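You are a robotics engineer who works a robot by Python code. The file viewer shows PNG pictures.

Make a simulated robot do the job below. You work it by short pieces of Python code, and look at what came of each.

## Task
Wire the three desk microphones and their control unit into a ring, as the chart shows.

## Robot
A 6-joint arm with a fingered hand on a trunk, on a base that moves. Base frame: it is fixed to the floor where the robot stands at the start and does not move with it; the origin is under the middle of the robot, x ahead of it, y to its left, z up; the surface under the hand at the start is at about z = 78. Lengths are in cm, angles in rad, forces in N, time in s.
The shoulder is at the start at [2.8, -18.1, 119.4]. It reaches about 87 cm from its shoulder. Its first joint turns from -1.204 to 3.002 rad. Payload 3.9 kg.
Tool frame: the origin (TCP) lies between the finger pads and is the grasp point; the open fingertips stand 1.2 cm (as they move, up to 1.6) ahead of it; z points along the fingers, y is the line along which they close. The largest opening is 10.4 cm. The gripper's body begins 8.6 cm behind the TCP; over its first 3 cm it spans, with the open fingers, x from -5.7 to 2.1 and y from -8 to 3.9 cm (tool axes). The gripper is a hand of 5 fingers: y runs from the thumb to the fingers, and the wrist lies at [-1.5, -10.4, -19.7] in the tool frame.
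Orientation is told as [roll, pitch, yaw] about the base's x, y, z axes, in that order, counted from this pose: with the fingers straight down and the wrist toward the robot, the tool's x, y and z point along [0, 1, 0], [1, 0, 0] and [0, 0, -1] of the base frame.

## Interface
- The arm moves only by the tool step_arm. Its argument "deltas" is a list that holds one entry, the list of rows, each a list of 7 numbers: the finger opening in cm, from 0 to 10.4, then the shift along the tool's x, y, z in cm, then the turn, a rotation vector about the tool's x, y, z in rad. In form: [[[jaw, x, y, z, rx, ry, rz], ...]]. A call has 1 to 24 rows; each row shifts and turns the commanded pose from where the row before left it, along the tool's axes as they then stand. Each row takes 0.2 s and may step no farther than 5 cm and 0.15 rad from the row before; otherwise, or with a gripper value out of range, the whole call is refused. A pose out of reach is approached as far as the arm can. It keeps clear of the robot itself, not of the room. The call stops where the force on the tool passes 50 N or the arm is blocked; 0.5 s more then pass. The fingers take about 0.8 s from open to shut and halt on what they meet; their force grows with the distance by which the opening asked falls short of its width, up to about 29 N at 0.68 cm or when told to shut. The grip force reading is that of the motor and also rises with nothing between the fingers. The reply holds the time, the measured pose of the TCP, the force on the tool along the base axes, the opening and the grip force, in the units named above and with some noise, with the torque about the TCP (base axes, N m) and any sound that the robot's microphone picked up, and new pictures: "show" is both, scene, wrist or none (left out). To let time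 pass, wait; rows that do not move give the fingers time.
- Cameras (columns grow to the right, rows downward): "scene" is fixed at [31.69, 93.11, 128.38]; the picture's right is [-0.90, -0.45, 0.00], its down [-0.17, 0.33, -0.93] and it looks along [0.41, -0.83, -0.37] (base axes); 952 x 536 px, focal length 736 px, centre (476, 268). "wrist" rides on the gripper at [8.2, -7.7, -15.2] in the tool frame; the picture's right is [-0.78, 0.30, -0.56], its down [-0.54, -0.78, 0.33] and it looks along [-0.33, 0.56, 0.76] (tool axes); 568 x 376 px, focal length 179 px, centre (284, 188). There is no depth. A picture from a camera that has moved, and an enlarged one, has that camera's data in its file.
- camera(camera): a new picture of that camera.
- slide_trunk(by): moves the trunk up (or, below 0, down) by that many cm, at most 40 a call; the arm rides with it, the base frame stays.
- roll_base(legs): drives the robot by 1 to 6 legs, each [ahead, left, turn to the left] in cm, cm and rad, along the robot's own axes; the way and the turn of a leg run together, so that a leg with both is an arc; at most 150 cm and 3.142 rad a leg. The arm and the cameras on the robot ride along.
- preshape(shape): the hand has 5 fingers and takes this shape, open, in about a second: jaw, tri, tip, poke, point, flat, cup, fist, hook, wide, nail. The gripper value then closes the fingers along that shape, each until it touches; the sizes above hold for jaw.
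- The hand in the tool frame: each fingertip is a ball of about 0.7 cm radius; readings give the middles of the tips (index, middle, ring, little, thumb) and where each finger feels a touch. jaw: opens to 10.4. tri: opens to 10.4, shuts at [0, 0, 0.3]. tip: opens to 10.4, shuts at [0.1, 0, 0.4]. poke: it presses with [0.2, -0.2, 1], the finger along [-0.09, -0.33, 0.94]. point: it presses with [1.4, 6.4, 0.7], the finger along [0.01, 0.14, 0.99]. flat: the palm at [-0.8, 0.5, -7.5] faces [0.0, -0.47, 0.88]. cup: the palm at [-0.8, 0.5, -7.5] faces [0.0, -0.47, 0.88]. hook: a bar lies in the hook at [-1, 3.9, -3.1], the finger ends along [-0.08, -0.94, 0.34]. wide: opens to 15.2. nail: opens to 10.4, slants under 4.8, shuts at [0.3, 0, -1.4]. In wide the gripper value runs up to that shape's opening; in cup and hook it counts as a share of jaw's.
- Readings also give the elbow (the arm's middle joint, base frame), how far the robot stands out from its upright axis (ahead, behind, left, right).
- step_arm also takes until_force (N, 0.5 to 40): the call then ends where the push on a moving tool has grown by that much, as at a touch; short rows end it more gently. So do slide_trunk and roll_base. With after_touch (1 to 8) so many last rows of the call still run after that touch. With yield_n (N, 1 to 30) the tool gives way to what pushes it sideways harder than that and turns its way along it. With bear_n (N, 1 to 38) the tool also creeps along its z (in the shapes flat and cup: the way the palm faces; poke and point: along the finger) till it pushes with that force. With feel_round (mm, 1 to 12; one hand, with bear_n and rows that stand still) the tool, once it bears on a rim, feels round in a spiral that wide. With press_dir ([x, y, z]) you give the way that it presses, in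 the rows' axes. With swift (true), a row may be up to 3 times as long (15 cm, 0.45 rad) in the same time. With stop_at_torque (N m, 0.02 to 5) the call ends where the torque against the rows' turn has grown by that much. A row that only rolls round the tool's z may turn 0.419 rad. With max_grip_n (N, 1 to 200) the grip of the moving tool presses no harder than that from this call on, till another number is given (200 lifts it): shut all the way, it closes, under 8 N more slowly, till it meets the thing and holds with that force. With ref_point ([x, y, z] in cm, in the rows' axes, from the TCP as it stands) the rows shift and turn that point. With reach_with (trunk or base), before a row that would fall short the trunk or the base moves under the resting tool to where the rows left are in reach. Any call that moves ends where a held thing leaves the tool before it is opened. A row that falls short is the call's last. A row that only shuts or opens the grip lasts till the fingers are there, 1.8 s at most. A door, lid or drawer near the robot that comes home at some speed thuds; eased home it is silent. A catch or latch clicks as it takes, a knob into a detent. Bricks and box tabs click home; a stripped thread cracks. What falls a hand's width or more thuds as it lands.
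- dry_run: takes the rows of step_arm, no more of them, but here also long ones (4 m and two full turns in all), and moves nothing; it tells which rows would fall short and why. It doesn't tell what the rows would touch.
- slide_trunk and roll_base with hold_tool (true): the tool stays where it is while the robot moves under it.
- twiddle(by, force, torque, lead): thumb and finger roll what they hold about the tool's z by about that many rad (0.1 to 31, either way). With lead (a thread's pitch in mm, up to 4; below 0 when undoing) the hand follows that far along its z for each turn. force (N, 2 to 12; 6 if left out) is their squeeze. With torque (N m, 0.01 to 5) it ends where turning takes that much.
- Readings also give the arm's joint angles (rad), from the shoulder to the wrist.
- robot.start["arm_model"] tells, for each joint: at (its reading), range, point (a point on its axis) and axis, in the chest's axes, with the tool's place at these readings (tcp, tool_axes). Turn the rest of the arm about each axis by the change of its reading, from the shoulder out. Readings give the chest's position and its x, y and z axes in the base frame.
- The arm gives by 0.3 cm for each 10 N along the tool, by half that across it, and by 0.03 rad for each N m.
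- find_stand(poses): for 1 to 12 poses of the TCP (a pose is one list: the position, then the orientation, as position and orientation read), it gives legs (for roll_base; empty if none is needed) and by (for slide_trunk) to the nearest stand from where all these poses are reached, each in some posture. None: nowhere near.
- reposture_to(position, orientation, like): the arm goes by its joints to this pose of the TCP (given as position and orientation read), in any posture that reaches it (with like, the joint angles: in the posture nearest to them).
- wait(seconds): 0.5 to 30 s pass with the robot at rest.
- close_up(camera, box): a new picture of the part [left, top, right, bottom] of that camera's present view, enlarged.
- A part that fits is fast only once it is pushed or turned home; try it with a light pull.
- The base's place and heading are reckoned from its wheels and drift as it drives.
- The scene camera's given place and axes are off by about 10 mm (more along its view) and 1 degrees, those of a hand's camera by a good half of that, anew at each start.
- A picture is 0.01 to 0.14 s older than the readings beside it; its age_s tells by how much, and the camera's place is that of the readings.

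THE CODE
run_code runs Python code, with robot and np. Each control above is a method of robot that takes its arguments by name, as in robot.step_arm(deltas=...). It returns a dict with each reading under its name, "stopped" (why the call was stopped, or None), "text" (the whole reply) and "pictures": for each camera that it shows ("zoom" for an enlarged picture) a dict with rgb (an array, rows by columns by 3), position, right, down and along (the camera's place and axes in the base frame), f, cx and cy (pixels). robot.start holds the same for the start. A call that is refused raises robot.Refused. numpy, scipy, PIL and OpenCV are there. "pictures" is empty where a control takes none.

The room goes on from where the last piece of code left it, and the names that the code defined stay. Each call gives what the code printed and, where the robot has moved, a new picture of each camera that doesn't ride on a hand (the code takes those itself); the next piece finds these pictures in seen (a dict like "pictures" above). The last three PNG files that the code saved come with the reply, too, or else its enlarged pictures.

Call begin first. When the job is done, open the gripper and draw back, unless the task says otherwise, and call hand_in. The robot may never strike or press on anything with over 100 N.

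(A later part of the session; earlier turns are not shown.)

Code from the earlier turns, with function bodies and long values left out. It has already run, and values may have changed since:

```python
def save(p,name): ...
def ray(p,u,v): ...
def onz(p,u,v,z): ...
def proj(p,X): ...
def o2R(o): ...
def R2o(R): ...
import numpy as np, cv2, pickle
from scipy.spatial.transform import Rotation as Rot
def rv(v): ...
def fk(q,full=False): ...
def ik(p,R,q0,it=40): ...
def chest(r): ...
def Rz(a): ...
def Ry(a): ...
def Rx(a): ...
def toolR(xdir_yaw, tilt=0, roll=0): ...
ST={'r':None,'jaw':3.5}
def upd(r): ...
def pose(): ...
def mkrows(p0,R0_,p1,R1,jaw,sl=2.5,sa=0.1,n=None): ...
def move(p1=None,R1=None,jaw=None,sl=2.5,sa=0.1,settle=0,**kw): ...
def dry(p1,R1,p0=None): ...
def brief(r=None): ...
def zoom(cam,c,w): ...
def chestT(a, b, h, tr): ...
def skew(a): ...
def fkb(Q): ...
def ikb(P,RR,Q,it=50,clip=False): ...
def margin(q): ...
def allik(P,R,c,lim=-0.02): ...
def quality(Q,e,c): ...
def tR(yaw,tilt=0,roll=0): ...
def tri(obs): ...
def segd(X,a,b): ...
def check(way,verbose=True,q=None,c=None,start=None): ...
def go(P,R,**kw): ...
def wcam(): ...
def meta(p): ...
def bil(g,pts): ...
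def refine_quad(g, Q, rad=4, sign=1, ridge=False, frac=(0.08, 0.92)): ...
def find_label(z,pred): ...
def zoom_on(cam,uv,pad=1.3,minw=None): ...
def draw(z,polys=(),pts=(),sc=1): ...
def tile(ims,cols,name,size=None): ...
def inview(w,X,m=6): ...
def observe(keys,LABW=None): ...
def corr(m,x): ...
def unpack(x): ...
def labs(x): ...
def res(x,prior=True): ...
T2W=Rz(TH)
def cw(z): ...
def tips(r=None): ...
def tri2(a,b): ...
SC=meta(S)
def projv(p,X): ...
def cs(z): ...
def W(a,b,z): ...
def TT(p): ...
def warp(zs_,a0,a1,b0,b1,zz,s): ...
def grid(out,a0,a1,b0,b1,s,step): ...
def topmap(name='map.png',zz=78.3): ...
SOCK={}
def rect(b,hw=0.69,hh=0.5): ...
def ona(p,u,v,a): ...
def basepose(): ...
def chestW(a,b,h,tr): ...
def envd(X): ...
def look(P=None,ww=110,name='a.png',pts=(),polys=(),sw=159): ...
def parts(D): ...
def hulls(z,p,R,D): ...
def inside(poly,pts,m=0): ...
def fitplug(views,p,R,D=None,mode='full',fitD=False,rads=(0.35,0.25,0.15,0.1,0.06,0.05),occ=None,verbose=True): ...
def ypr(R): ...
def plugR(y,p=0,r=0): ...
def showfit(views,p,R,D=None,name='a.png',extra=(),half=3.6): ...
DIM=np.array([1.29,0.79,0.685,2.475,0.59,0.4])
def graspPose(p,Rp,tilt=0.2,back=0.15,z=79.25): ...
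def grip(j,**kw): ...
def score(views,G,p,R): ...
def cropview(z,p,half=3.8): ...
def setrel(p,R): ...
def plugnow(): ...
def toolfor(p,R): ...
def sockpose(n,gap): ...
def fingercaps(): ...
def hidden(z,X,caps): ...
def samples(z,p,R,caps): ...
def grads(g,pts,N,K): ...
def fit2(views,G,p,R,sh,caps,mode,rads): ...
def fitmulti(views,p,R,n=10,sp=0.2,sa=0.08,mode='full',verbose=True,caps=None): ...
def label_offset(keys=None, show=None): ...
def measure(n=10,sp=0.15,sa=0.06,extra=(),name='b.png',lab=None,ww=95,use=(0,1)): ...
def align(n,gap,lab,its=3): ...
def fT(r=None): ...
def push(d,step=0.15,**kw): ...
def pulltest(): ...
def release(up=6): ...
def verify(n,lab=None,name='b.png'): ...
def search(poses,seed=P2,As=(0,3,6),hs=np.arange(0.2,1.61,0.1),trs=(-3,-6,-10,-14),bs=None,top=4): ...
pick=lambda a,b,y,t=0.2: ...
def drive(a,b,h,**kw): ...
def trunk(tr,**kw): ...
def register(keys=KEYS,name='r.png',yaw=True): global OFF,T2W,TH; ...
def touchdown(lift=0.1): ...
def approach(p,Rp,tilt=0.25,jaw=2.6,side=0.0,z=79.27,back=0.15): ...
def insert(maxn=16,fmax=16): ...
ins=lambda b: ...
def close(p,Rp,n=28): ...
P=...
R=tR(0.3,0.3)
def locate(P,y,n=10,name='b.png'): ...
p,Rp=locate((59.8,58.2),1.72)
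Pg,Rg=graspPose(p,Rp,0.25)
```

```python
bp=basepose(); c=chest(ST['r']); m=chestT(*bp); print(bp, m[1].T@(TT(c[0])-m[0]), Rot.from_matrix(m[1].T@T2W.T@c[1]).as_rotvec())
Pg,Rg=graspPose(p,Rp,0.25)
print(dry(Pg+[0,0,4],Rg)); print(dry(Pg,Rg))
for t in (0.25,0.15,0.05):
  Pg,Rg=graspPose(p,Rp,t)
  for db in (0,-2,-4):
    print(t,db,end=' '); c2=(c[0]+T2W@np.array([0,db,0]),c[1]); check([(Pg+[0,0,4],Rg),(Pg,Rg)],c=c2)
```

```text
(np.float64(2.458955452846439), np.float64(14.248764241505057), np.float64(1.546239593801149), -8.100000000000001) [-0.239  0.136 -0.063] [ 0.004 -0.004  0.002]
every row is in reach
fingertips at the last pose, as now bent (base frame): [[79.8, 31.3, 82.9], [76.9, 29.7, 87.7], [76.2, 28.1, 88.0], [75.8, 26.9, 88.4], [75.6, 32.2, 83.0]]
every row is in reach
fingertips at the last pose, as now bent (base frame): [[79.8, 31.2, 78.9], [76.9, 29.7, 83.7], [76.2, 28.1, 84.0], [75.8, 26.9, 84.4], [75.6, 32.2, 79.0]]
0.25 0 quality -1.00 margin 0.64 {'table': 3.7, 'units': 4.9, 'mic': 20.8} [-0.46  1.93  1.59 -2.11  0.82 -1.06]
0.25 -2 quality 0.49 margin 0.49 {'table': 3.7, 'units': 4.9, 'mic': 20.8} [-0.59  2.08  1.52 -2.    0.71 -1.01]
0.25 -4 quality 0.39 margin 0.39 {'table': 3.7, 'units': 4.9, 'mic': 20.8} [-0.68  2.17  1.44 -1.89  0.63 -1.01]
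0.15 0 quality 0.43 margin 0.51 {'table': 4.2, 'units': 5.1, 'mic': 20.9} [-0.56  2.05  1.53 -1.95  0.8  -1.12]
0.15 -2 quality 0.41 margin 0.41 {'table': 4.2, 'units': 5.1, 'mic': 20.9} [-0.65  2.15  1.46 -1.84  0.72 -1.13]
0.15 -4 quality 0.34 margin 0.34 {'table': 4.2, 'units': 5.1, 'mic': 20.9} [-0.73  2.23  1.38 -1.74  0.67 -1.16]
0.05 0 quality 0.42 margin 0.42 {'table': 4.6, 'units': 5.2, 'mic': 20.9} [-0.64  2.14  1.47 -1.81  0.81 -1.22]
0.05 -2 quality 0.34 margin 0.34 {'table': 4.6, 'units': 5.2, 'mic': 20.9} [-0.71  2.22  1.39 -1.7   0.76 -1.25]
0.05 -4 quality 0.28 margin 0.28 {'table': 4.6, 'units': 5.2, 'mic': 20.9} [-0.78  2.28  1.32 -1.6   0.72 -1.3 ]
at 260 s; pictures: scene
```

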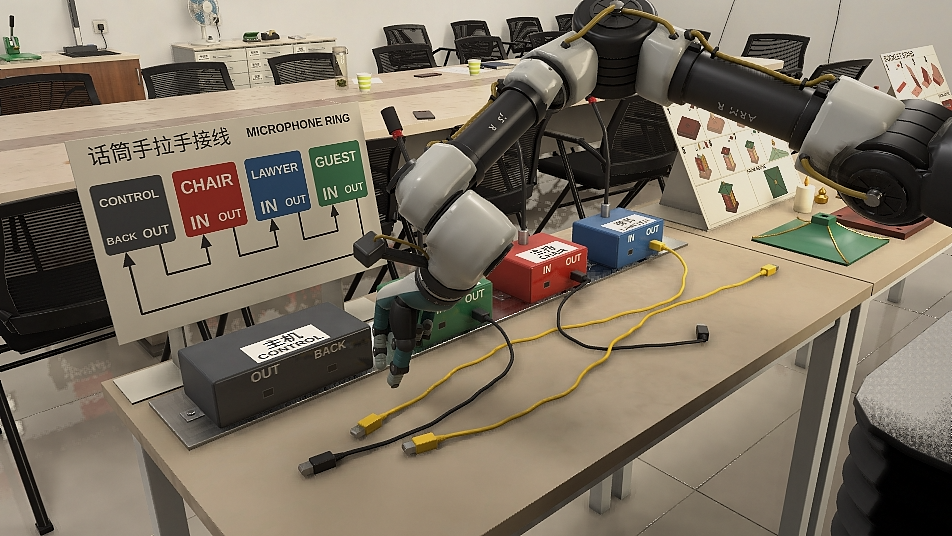

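```python
Pg,Rg=approach(p,Rp,tilt=0.16,z=79.25,back=0.25,jaw=2.8)
close(p,Rp)
P,R=pose(); move(P+[0,0,3.5],R,sl=0.8,settle=1); print(ST['r']['fingertips'],ST['r']['gripper_force'])
go(*toolfor(W(62,52,84),plugR(0.6)),sl=0.9,sa=0.07)
go(*toolfor(W(63,48,84),plugR(0.2)),sl=0.9,sa=0.07,settle=2)
p3,Rp3=measure(n=12,sp=0.2,sa=0.1)
```

```text
quality 0.41 margin 0.53 {'table': 4.2, 'units': 5.1, 'mic': 20.8} [-0.54  2.04  1.54 -1.97  0.81 -1.12]
miss [0.132 0.087 0.062] F [-1.9 -0.2  2.3]
1.39 28.0 [0.14, 1.09, 0.34] [-0.01, -1.22, 0.2] [[0.13, 0.84, 0.3], None, None, None, [0.06, -0.87, 0.26]]
rel [ 0.216 -0.206  0.501] [0.   0.16 0.  ]
[[0.14, 1.09, 0.34], [-0.79, -0.17, -5.83], [-2.45, -0.44, -6.5], [-3.77, -0.53, -7.0], [-0.01, -1.22, 0.2]] 28.1
  score 134/220 [63.108 47.82  83.767] [ 0.298 -0.005 -0.011] shift [-0.041 -0.044]
  score 134/220 [63.107 47.822 83.768] [ 0.298 -0.006 -0.01 ] shift [-0.041 -0.042]
rel [0.117 0.082 0.498] [0.093 0.15  0.004]
tip [65.546 48.569 83.78 ]
at 274 s; pictures: scene, a.png, b.png
```

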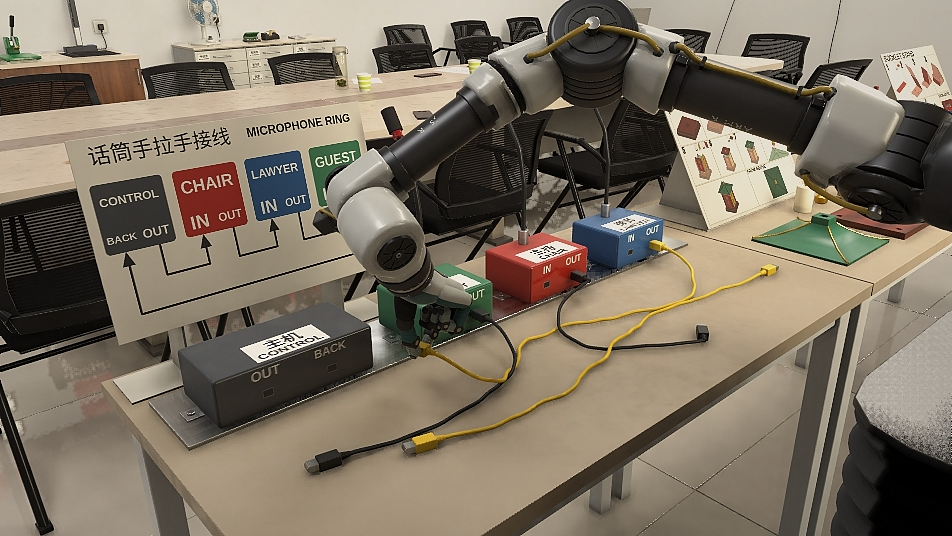

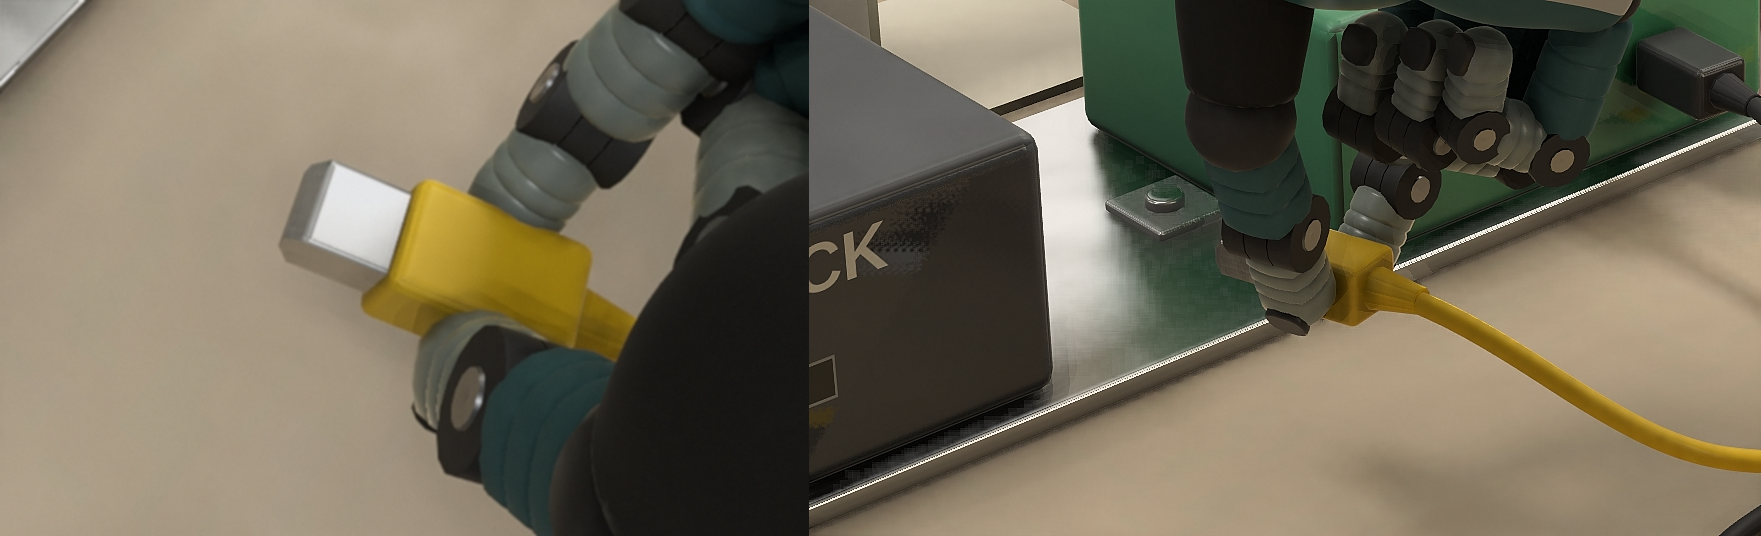

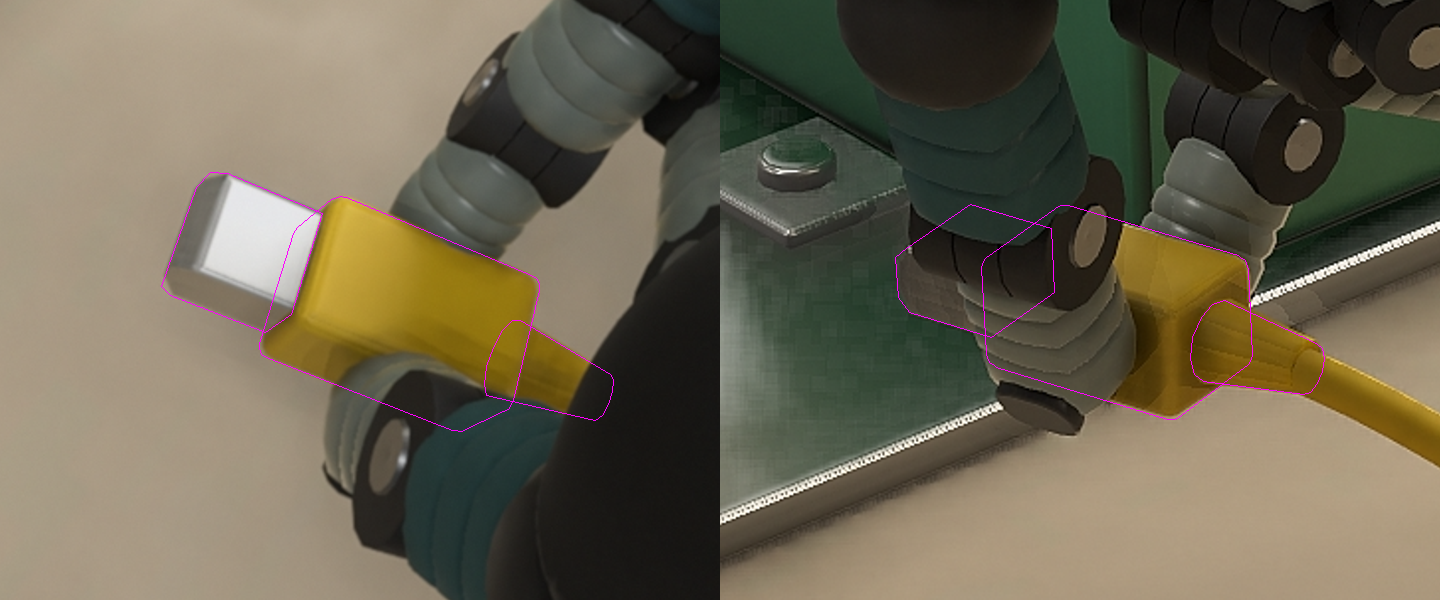

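```python
go(*toolfor(W(59.5,47.5,84.5),plugR(0.2)),sl=0.9)
drive(*basepose()[:2],1.4)
go(*toolfor(W(63,38.1,86.5),plugR(0)),sl=0.8,settle=2)
register(['green','red'])
way=[toolfor(W(65,38.1,82),plugR(0)),toolfor(*sockpose('GIN',-1.5))]; check(way)
go(*way[0],sl=0.8,settle=2); print(ST['r']['fingertips'])
p3,Rp3=measure(n=12,sp=0.2,sa=0.1,lab='green')
```

```text
base [ 2.35 14.5   1.4  -8.1 ] tcp [63.331 38.757 84.98 ]
register ['green', 'red'] shift [-0.177  0.006 -0.138] yaw 0.0014 rms 0.023
quality 0.31 margin 0.31 {'table': 6.6, 'units': 0.2, 'mic': 7.6} [-0.84  2.13  1.   -1.06  1.47 -0.44]
[[0.14, 1.09, 0.34], [-0.84, -0.22, -5.84], [-2.45, -0.44, -6.5], [-3.77, -0.53, -7.0], [-0.11, -1.23, 0.22]]
label edges 8 offset [ 0.101  0.061 -0.011] res [-0.001 -0.006  0.01  -0.004 -0.003 -0.001  0.014 -0.005]
  score 114/194 [65.096 38.055 82.072] [-0.011  0.025  0.039] shift [-0.011 -0.027]
  score 114/194 [65.096 38.055 82.072] [-0.011  0.025  0.039] shift [-0.011 -0.027]
rel [0.029 0.157 0.496] [0.082 0.174 0.039]
tip [67.645 38.025 82.009]
at 280 s; pictures: scene, r.png, a.png, b.png
```

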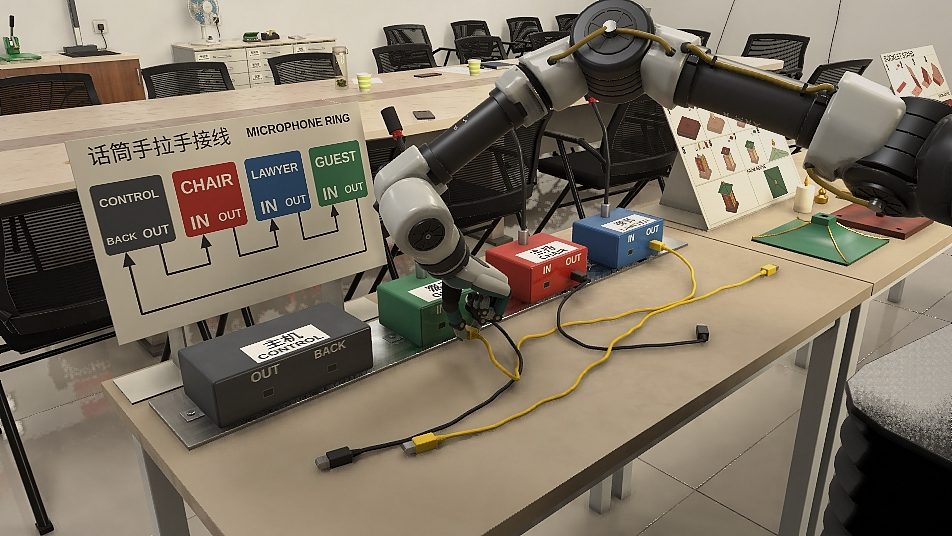

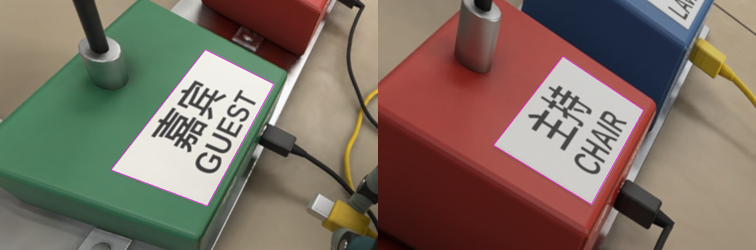

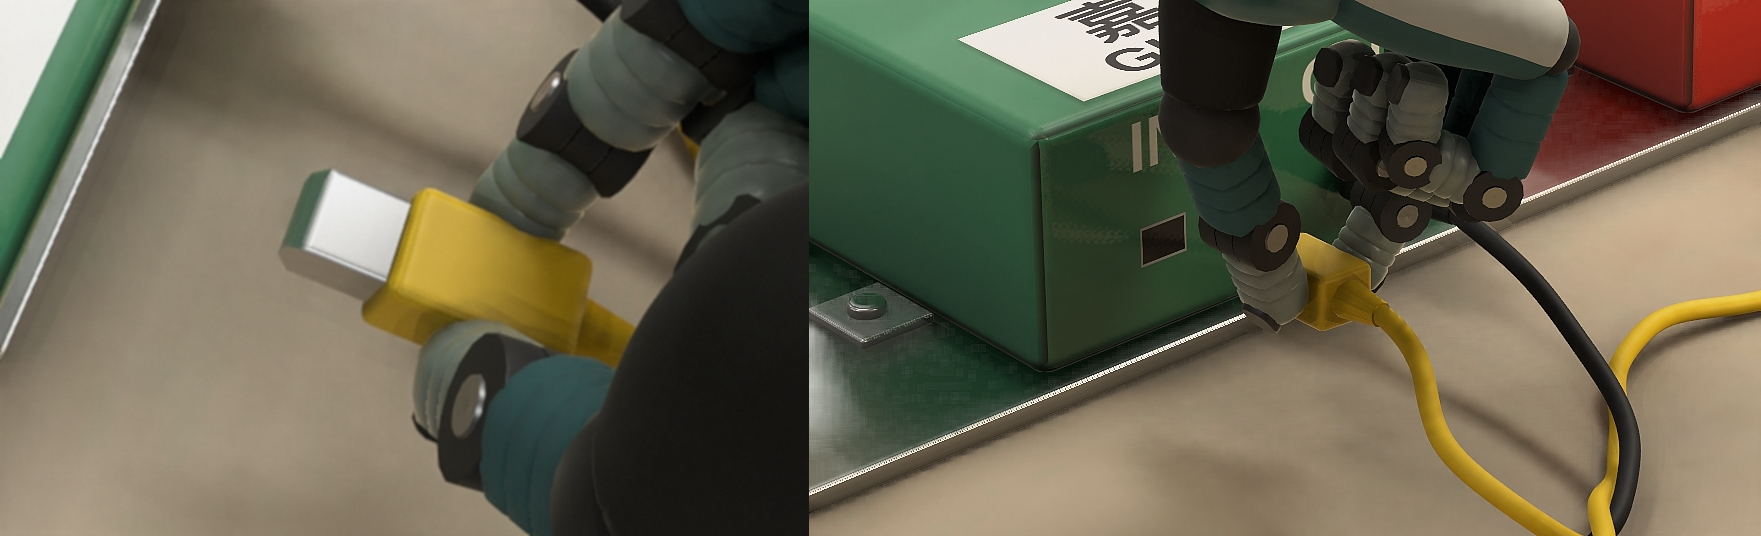

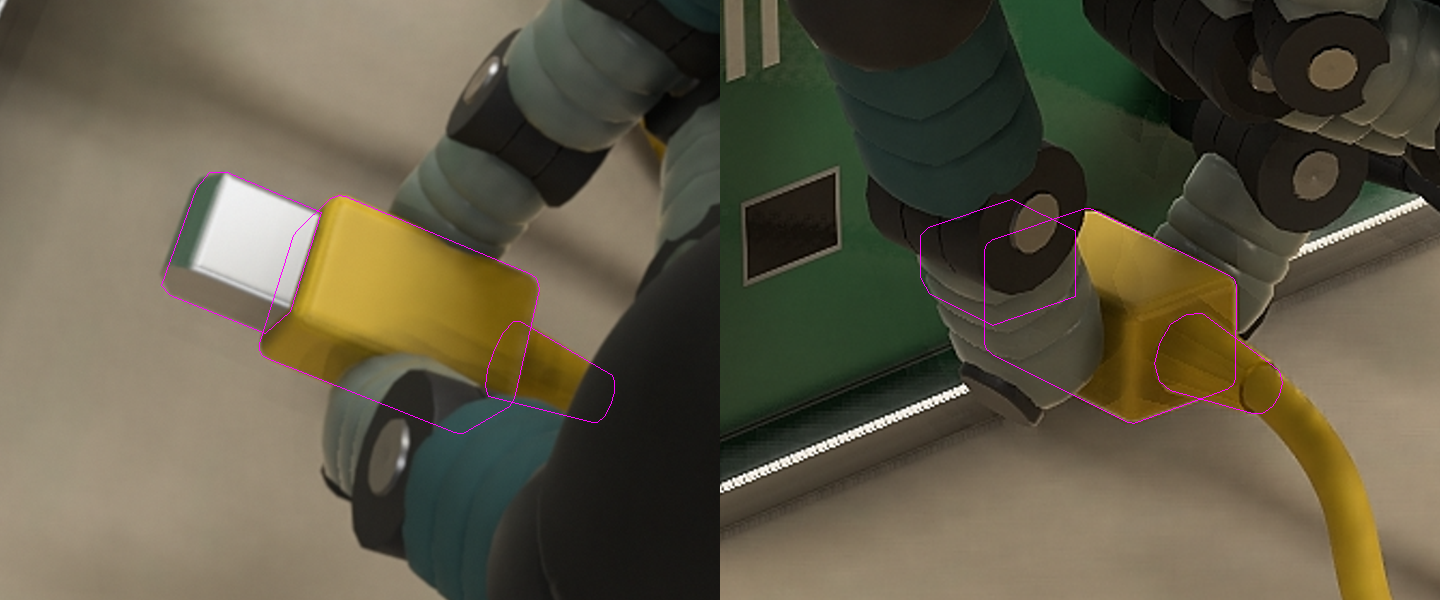

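```python
def insert(maxn=20,fmax=18):
    t0=TT(pose()[0]); snapped=False; wig=[0.12,-0.2,0.2]
    for i in range(maxn):
        f=fT() if i else np.zeros(3); t=TT(pose()[0])
        side=np.sign(f[1:])*np.clip((np.abs(f[1:])-1.0)*0.035,0,0.1)+np.clip((t0[1:]-t[1:])*0.5,-0.08,0.08)
        fw=0.25 if f[0]>-9 else 0.16
        if f[0]<-14.5 and not snapped and wig: side[0]+=wig.pop(0); fw=0.03
        r=push([fw,side[0],side[1]],until_force=8)
        snapped|='snap' in r['text'] or 'click' in r['text']; depth=TT(r['position'])[0]-t0[0]
        if fT()[0]<-fmax or (snapped and fT()[0]<-12): break
        if fT()[0]<-7.5 and depth<0.8 and not snapped: print('blocked early'); break
    print('snapped',snapped,'travel',depth); return snapped
move(*toolfor(*sockpose('GIN',0.5)),sl=0.6,sa=0.03,settle=1)
ok=align('GIN',0.45,'green',5); print(ok)
if ok:
    ok=insert()
    p3,Rp3=measure(lab='green')
```

```text
label edges 8 offset [0.045 0.034 0.08 ] res [ 0.002 -0.005  0.019 -0.003  0.002 -0.003  0.018 -0.004]
  score 101/176 [67.696 38.119 81.167] [-0.183 -0.005  0.014] shift [ 0.002 -0.048]
  score 101/176 [67.696 38.118 81.167] [-0.183 -0.005  0.016] shift [ 0.003 -0.048]
rel [0.271 0.09  0.553] [-0.104  0.177  0.024]
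tip [70.204 37.655 81.179]
err [-0.371 -0.457  0.007] [-0.183 -0.005  0.014]
label edges 8 offset [0.048 0.145 0.159] res [ 0.001 -0.001  0.009  0.005  0.003  0.003  0.013  0.004]
  score 101/196 [67.372 38.223 81.16 ] [ 0.153  0.01  -0.012] shift [ 0.009 -0.007]
  score 101/196 [67.376 38.221 81.157] [ 0.153  0.009 -0.01 ] shift [ 0.006 -0.01 ]
rel [-0.138  0.055  0.365] [0.052 0.176 0.04 ]
tip [69.892 38.612 81.135]
err [-0.683  0.501 -0.038] [ 0.153  0.01  -0.012]
label edges 8 offset [-0.045  0.132  0.113] res [0.004 0.001 0.003 0.001 0.006 0.005 0.006 0.001]
  score 101/170 [67.647 37.987 81.176] [-0.079  0.007  0.016] shift [-0.008 -0.037]
  score 101/170 [67.651 37.984 81.174] [-0.078  0.007  0.017] shift [-0.012 -0.04 ]
rel [0.249 0.054 0.498] [-0.029  0.19   0.038]
tip [70.189 37.786 81.158]
err [-0.386 -0.325 -0.014] [-0.079  0.007  0.016]
label edges 8 offset [ 0.026  0.046 -0.006] res [-0.004 -0.003  0.005 -0.    -0.005  0.002  0.009 -0.001]
  score 103/200 [67.534 38.143 81.216] [ 0.028 -0.01  -0.013] shift [-0.    -0.008]
  score 103/200 [67.535 38.139 81.212] [ 0.027 -0.009 -0.013] shift [-0.002 -0.01 ]
rel [ 0.111 -0.001  0.544] [0.003 0.177 0.031]
tip [70.083 38.214 81.242]
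err [-0.492  0.102  0.07 ] [ 0.028 -0.01  -0.013]
label edges 8 offset [-0.014  0.111  0.098] res [ 0.007 -0.009  0.015 -0.005  0.006 -0.002  0.019 -0.004]
  score 99/175 [67.561 38.139 81.147] [-0.001  0.019  0.005] shift [ 0.002 -0.053]
  score 99/174 [67.562 38.14  81.147] [0.    0.017 0.009] shift [ 0.002 -0.052]
rel [0.106 0.034 0.583] [-0.004  0.197  0.039]
tip [70.111 38.138 81.098]
err [-0.464  0.026 -0.074] [-0.001  0.019  0.005]
False
at 298 s; pictures: scene, a.png, b.png
```

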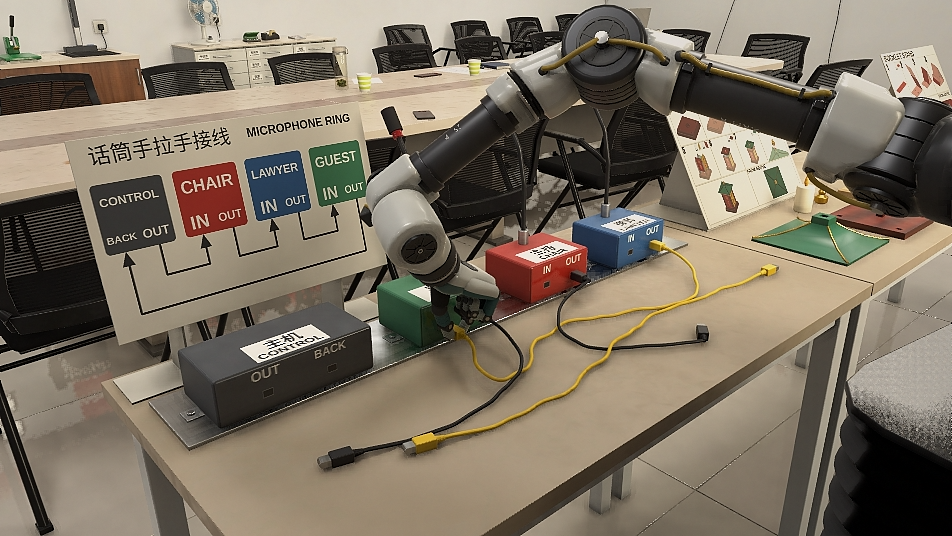

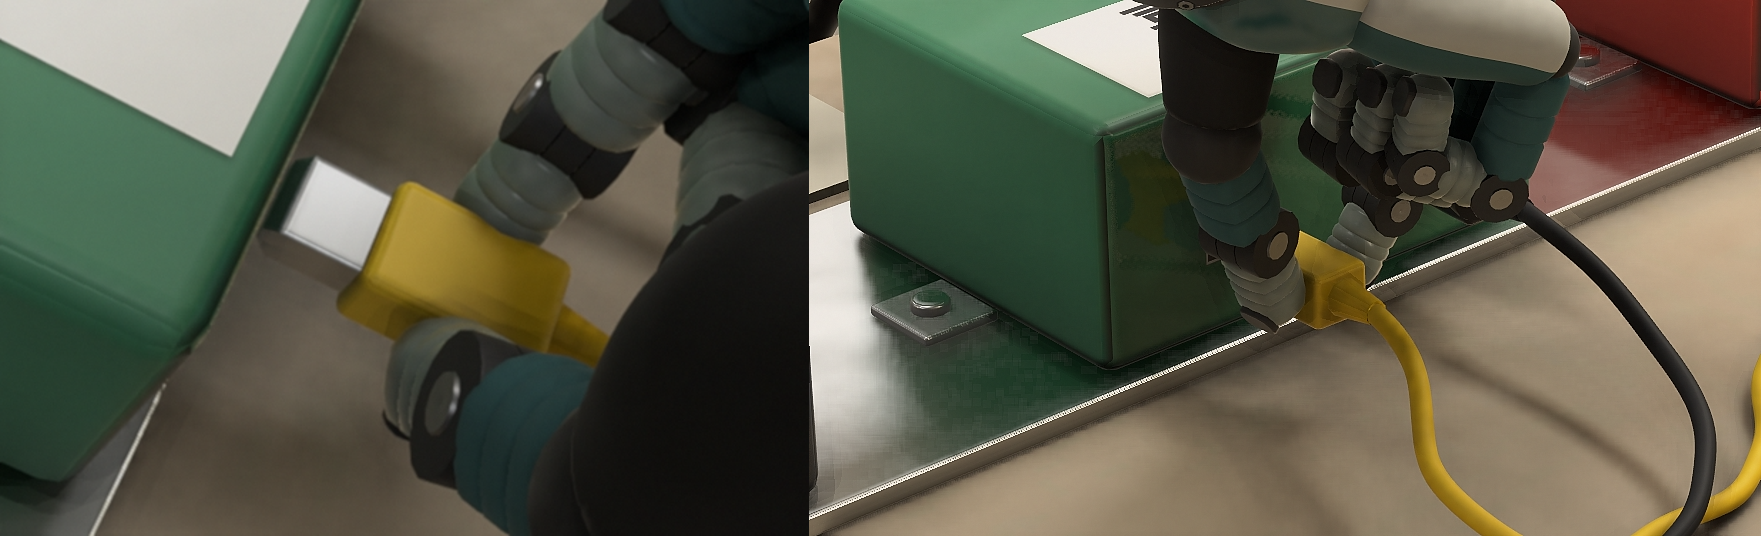

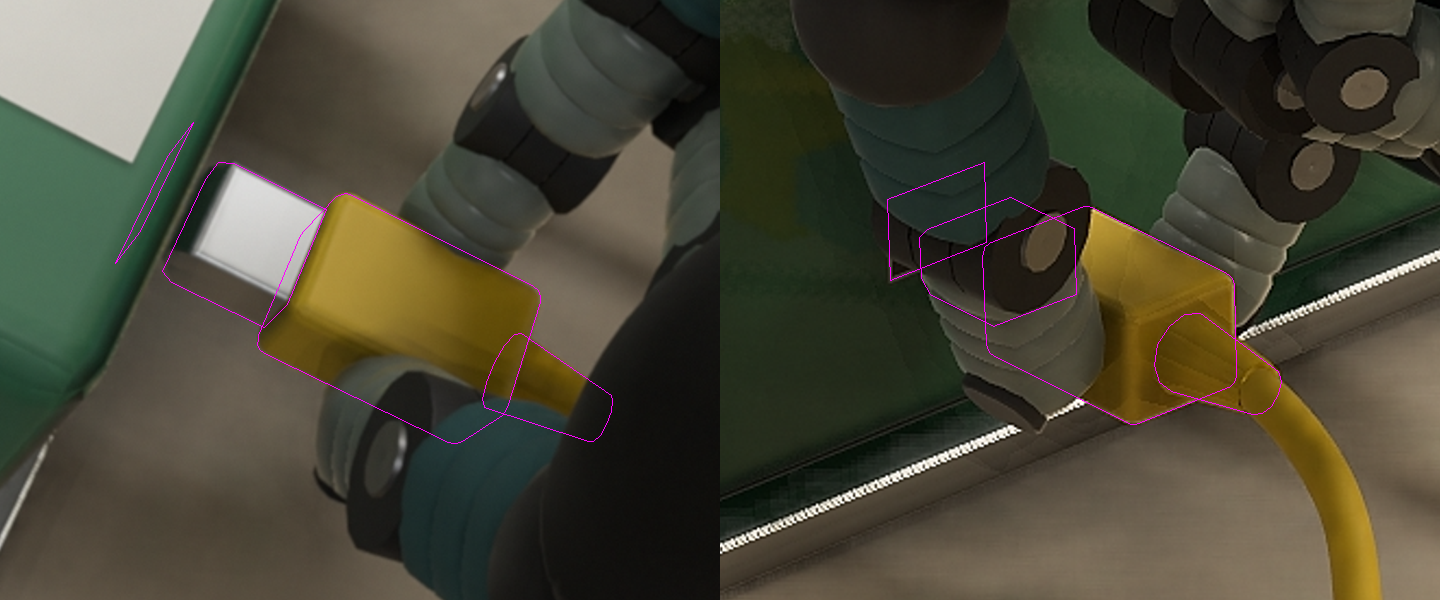

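```python
push([0.1,-0.01,0.06])
p3,Rp3=measure(lab='green'); e=TT(p3+Rp3[:,0]*DIM[3])-SOCK['GIN']; print(e)
if abs(e[1])<0.08 and abs(e[2])<0.1:
    ok=insert()
    p3,Rp3=measure(lab='green')
```

```text
tcp [67.446 38.23  81.6  ] F [-0.3  0.   0.1] tips [0.14, 1.09, 0.34] [0.1, -1.2, 0.21] g 27.9 []
label edges 8 offset [0.091 0.053 0.059] res [-0.     0.003 -0.     0.002  0.003  0.005  0.002 -0.001]
  score 98/171 [67.709 38.101 81.15 ] [0.009 0.012 0.012] shift [-0.022 -0.03 ]
  score 98/171 [67.708 38.101 81.15 ] [0.01  0.012 0.011] shift [-0.022 -0.03 ]
rel [0.177 0.114 0.494] [0.005 0.19  0.048]
tip [70.259 38.122 81.118]
[-0.316  0.011 -0.054]
tcp [67.695 38.092 81.65 ] F [ 0.3 -0.  -0.2] tips [0.14, 1.09, 0.34] [0.03, -1.18, 0.26] g 28.0 []
tcp [67.949 38.075 81.62 ] F [-0.4 -0.1 -0.1] tips [0.14, 1.09, 0.34] [0.03, -1.18, 0.26] g 28.5 []
tcp [68.059 38.205 81.58 ] F [-2.8 -1.1  0.5] tips [0.14, 1.09, 0.34] [0.03, -1.18, 0.26] g 27.9 []
tcp [68.38  38.344 81.72 ] F [-4.9 -1.9  0.5] tips [0.14, 1.09, 0.34] [-0.18, -1.23, 0.18] g 27.9 []
tcp [68.438 38.119 81.66 ] F [-4.2 -1.   0.8] tips [0.14, 1.09, 0.34] [-0.18, -1.23, 0.18] g 28.0 []
tcp [68.64  38.232 81.61 ] F [-8.  -1.3  1.9] tips [0.14, 1.09, 0.34] [-0.18, -1.23, 0.18] g 27.4 []
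tcp [68.742 38.112 81.51 ] F [-10.9  -1.9   1.6] tips [0.14, 1.09, 0.34] [-0.18, -1.23, 0.18] g 27.9 []
tcp [69.041 38.199 81.68 ] F [-10.8  -1.7   1.8] tips [0.14, 1.09, 0.34] [0.03, -1.16, 0.09] g 27.6 ['heard: snap']
tcp [69.29  38.277 81.63 ] F [-9.7 -1.5  1.4] tips [0.14, 1.09, 0.34] [0.03, -1.16, 0.09] g 28.0 []
tcp [69.331 38.282 81.65 ] F [-12.   -1.    0.8] tips [0.14, 1.09, 0.34] [0.03, -1.16, 0.09] g 28.3 []
tcp [69.266 38.148 81.75 ] F [-15.2   0.3   0.4] tips [0.14, 1.09, 0.34] [-0.06, -1.21, 0.32] g 28.5 []
snapped True travel 1.819760097485542
label edges 8 offset [-0.031  0.129 -0.044] res [-0.001 -0.003  0.01  -0.006 -0.004 -0.002  0.01  -0.007]
  score 63/97 [69.28  38.191 81.242] [ 0.074 -0.044  0.047] shift [ 0.026 -0.024]
  score 63/97 [69.278 38.195 81.245] [ 0.077 -0.046  0.047] shift [ 0.027 -0.023]
rel [-0.074 -0.059  0.501] [0.075 0.126 0.093]
tip [71.821 38.379 81.354]
at 311 s; pictures: scene, a.png, b.png
```

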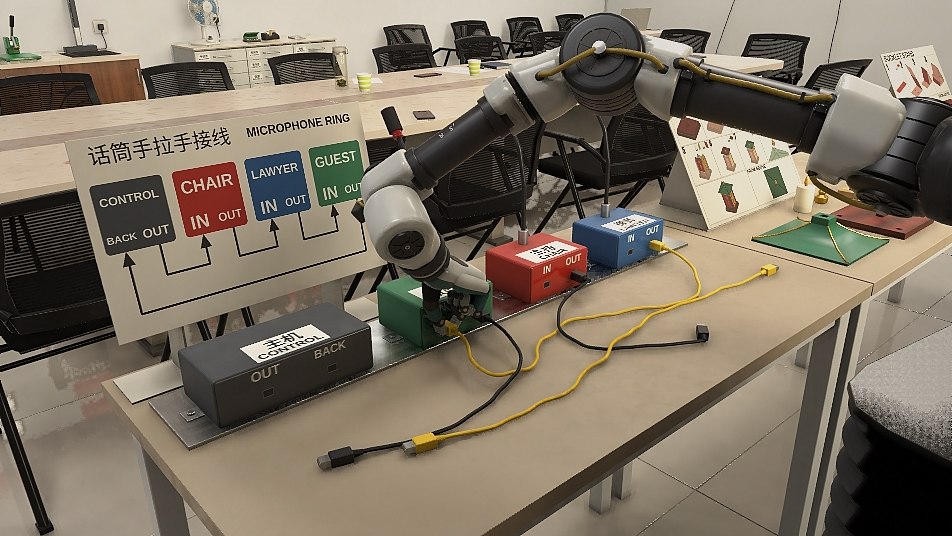

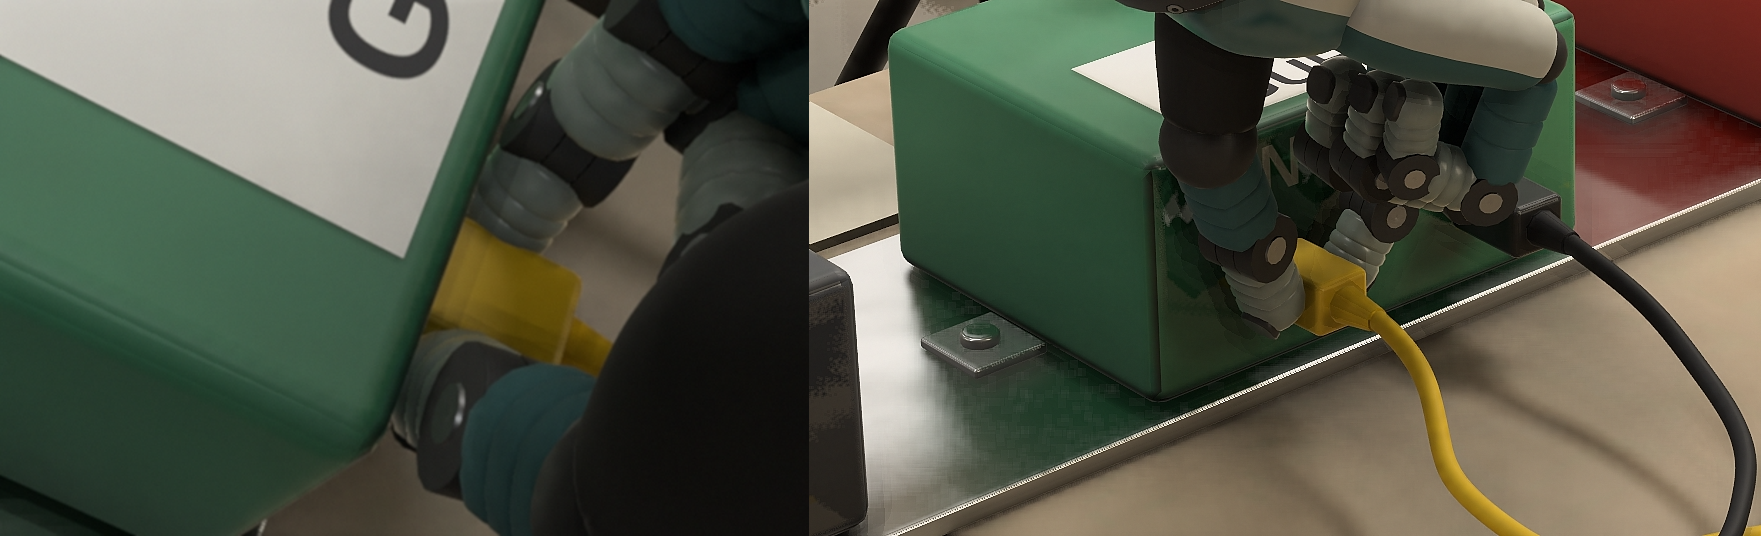

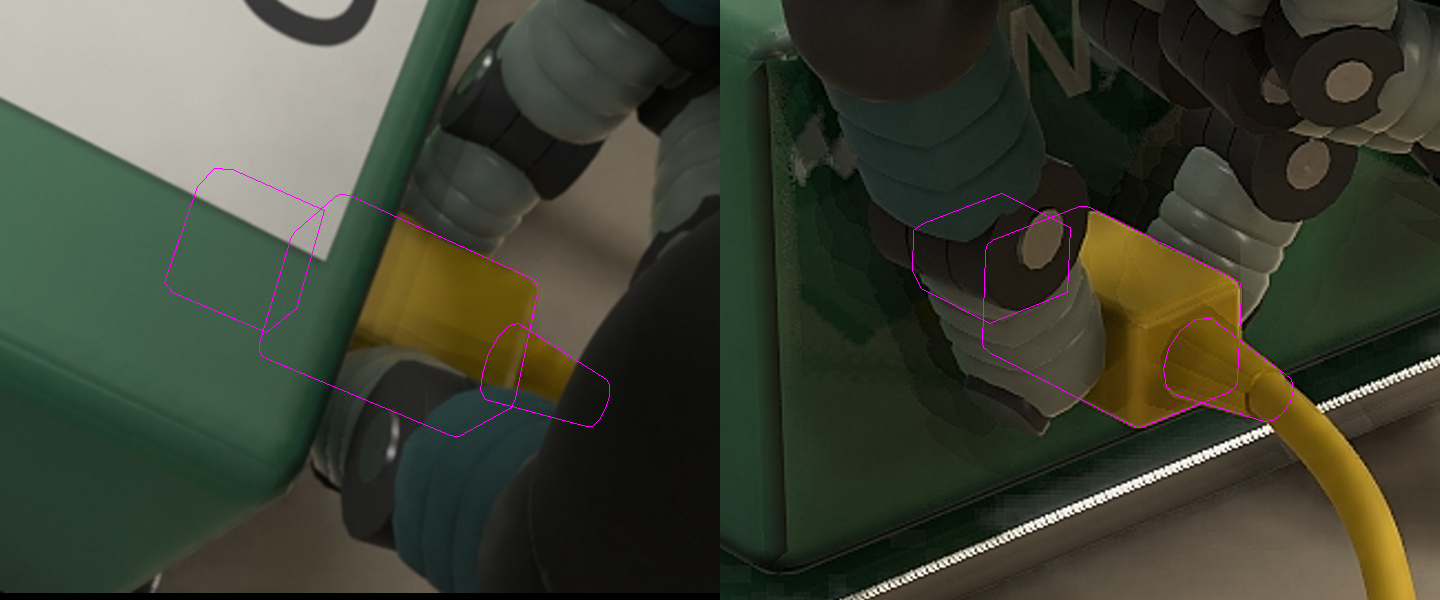

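```python
brief()
zs=pulltest()
release()
for P in [(62,42,88),(63,44,88),(64,40,88)]:
    if check([(W(*P),tR(0,0.2))]): move(W(*P),tR(0,0.2),settle=2); break
verify('GIN','green'); topmap()
```

```text
{'position': [78.93, 9.72, 81.75], 'orientation': [0.173, -0.033, -1.953], 'contact_force': [-14.7, 6.0, 0.7], 'mean force': [-13.98, 5.94, 0.36], 'wrist_torque': [0.01, 0.02, -0.11], 'gripper_width': 1.26, 'gripper_force': 28.5, 'joint angles': [-0.829, 2.154, 0.0, 1.049, -1.14, 1.457, -0.443]}
tcp [69.034 38.163 81.66 ] F [-4.   1.2  0.3] tips [0.14, 1.09, 0.34] [0.14, -1.24, 0.13] g 28.3 []
tcp [69.017 38.178 81.66 ] F [-2.6  0.3 -0.3] tips [0.14, 1.09, 0.34] [0.14, -1.24, 0.13] g 28.5 []
tcp [68.995 38.234 81.6  ] F [-0.2 -0.7  2.2] tips [0.14, 1.09, 0.34] [0.23, -1.25, 0.16] g 27.6 []
tcp [69.029 38.312 81.54 ] F [2.8 0.5 1.3] tips [0.14, 1.09, 0.34] [0.23, -1.25, 0.16] g 27.6 []
tcp [68.997 38.256 81.51 ] F [-1.7  0.3  0.6] tips [0.14, 1.09, 0.34] [0.23, -1.25, 0.16] g 28.3 []
quality 0.33 margin 0.33 {'table': 12.5, 'units': 7.4, 'mic': 12.3} [-0.61  2.23  1.3  -1.15  1.55 -0.24]
label edges 8 offset [-0.044  0.095  0.138] res [ 0.007 -0.006  0.017  0.002  0.008 -0.004  0.017  0.003]
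  score 150/215 [69.3   38.139 81.153] [-0.015 -0.003  0.015] shift [ 0.018 -0.012]
  score 150/215 [69.3   38.139 81.153] [-0.016 -0.002  0.016] shift [ 0.018 -0.013]
gap -0.015050793113957184
at 320 s; pictures: scene, a.png, b.png, map.png
```

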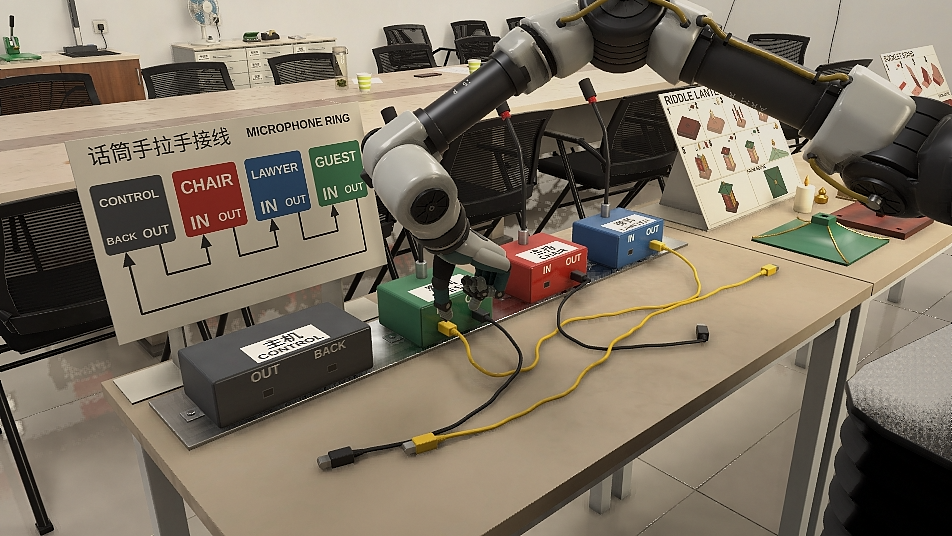

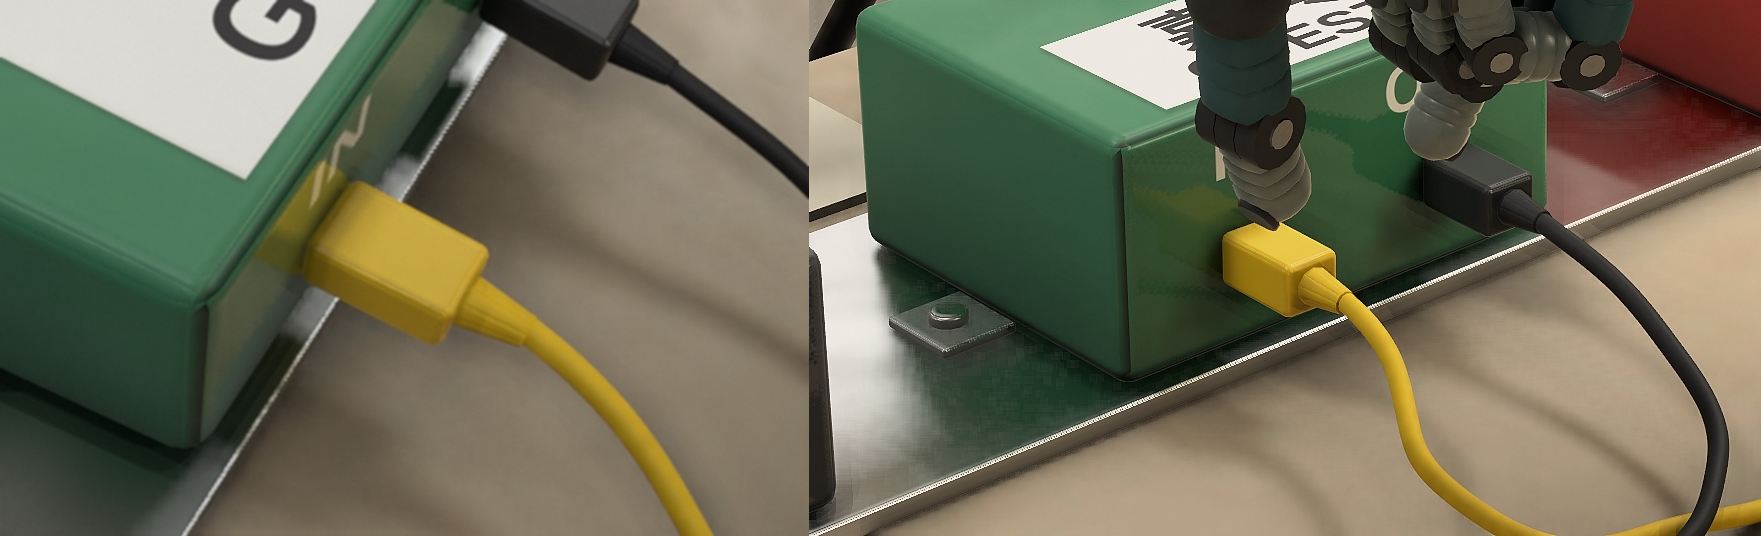

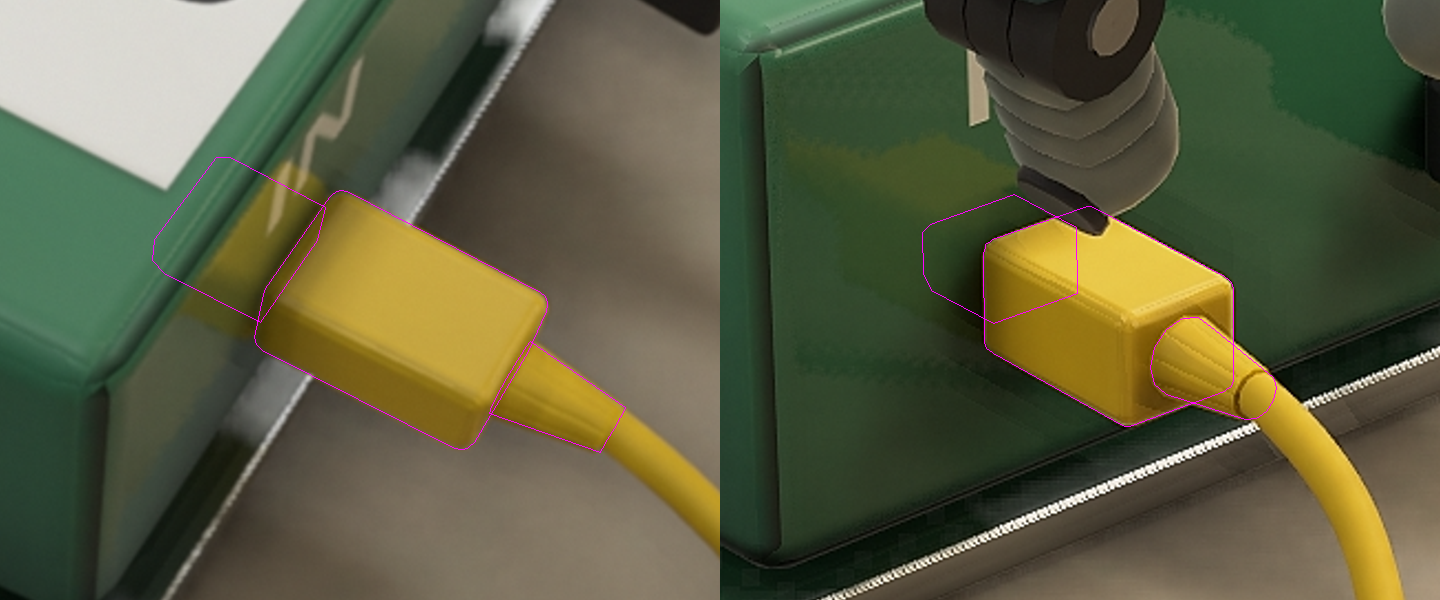

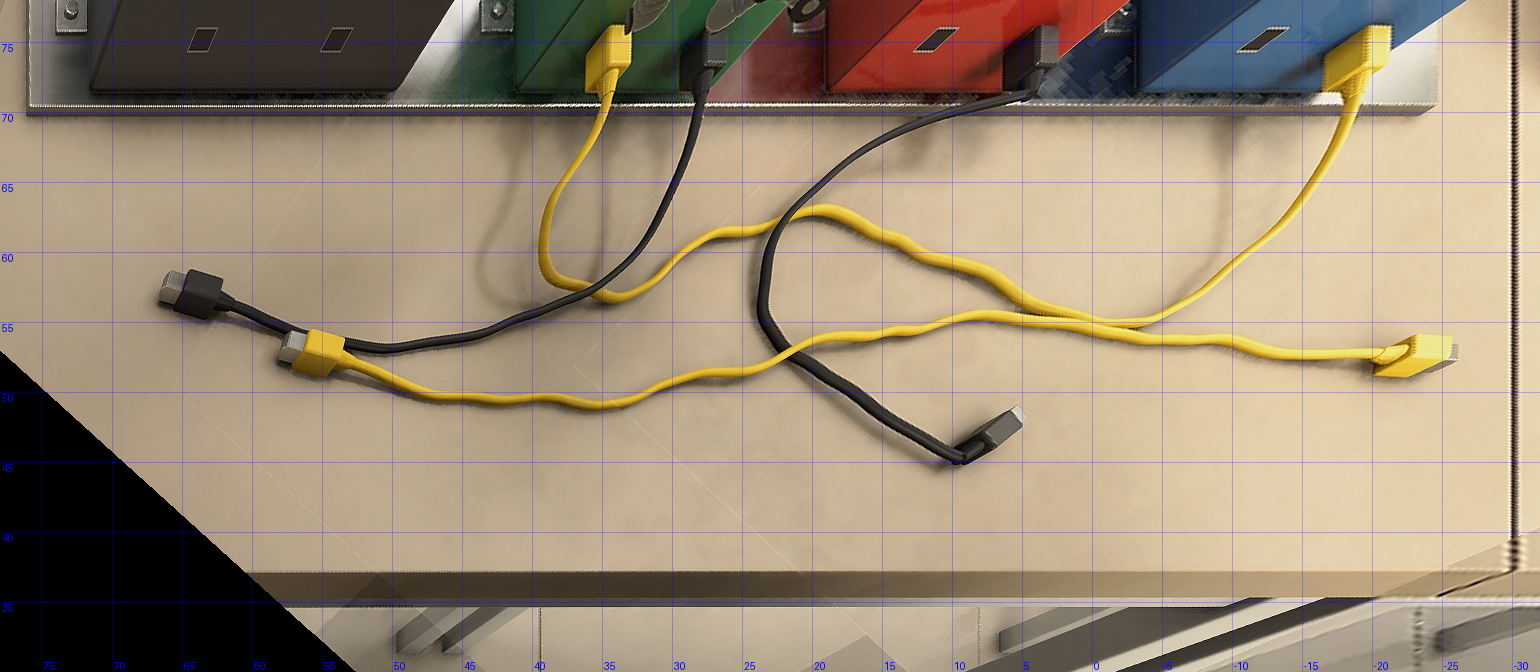

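```python
ST['col']='k'; p=W(56.4,64,78.67); zs=cs(zoom('scene',proj(cs(SC),p),159)); p,Rp=fitmulti([zs],p,plugR(1.2),10,0.3,0.1,mode='flat',caps=[]); showfit([zs],p,Rp,name='b.png')
PB1a=(TT(p),ypr(Rp)[0])
def pk(a,b,y,t): return [([(a+63)/2,b,84],toolR(y/2,t)),([a,b,84],toolR(y,t)),([a,b,79],toolR(y,t))]
search(ins(56.5)+pk(*PB1a[0][:2],PB1a[1],0.2),hs=np.arange(1.2,1.75,0.05),As=(0,2,4),trs=(-6,-8,-10),bs=np.arange(8,50,1.5),top=6)
```

```text
score 95/189 [56.484 64.124 78.67 ] [1.281 0.    0.   ] shift [0. 0.]
  score 95/189 [56.484 64.124 78.67 ] [1.281 0.    0.   ] shift [0. 0.]
[  4.   23.    1.6 -10. ] 0.35 [-0.7  2.   0.9 -1.2  1.6 -0.4] | [-0.4  2.1  1.7 -1.9  1.2 -0.6]
[  4.    20.     1.65 -10.  ] 0.33 [-0.8  2.   0.8 -1.1  1.6 -0.5] | [-0.5  2.   1.6 -1.9  1.2 -0.7]
[  2.    24.5    1.55 -10.  ] 0.33 [-0.8  2.1  0.9 -1.1  1.5 -0.5] | [-0.5  2.1  1.7 -1.9  1.1 -0.6]
[ 4.  30.5  1.5 -6. ] 0.32 [-0.8  2.   1.1 -1.2  1.4 -0.3] | [-0.7  2.2  1.8 -2.   1.  -0.4]
[ 4.   26.    1.55 -8.  ] 0.32 [-0.8  2.1  1.  -1.1  1.5 -0.4] | [-0.6  2.2  1.8 -1.9  1.1 -0.5]
[  2.   27.5   1.5 -10. ] 0.32 [-0.8  2.1  1.  -1.2  1.5 -0.5] | [-0.5  2.1  1.8 -1.9  1.1 -0.6]
at 320 s; pictures: b.png
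```

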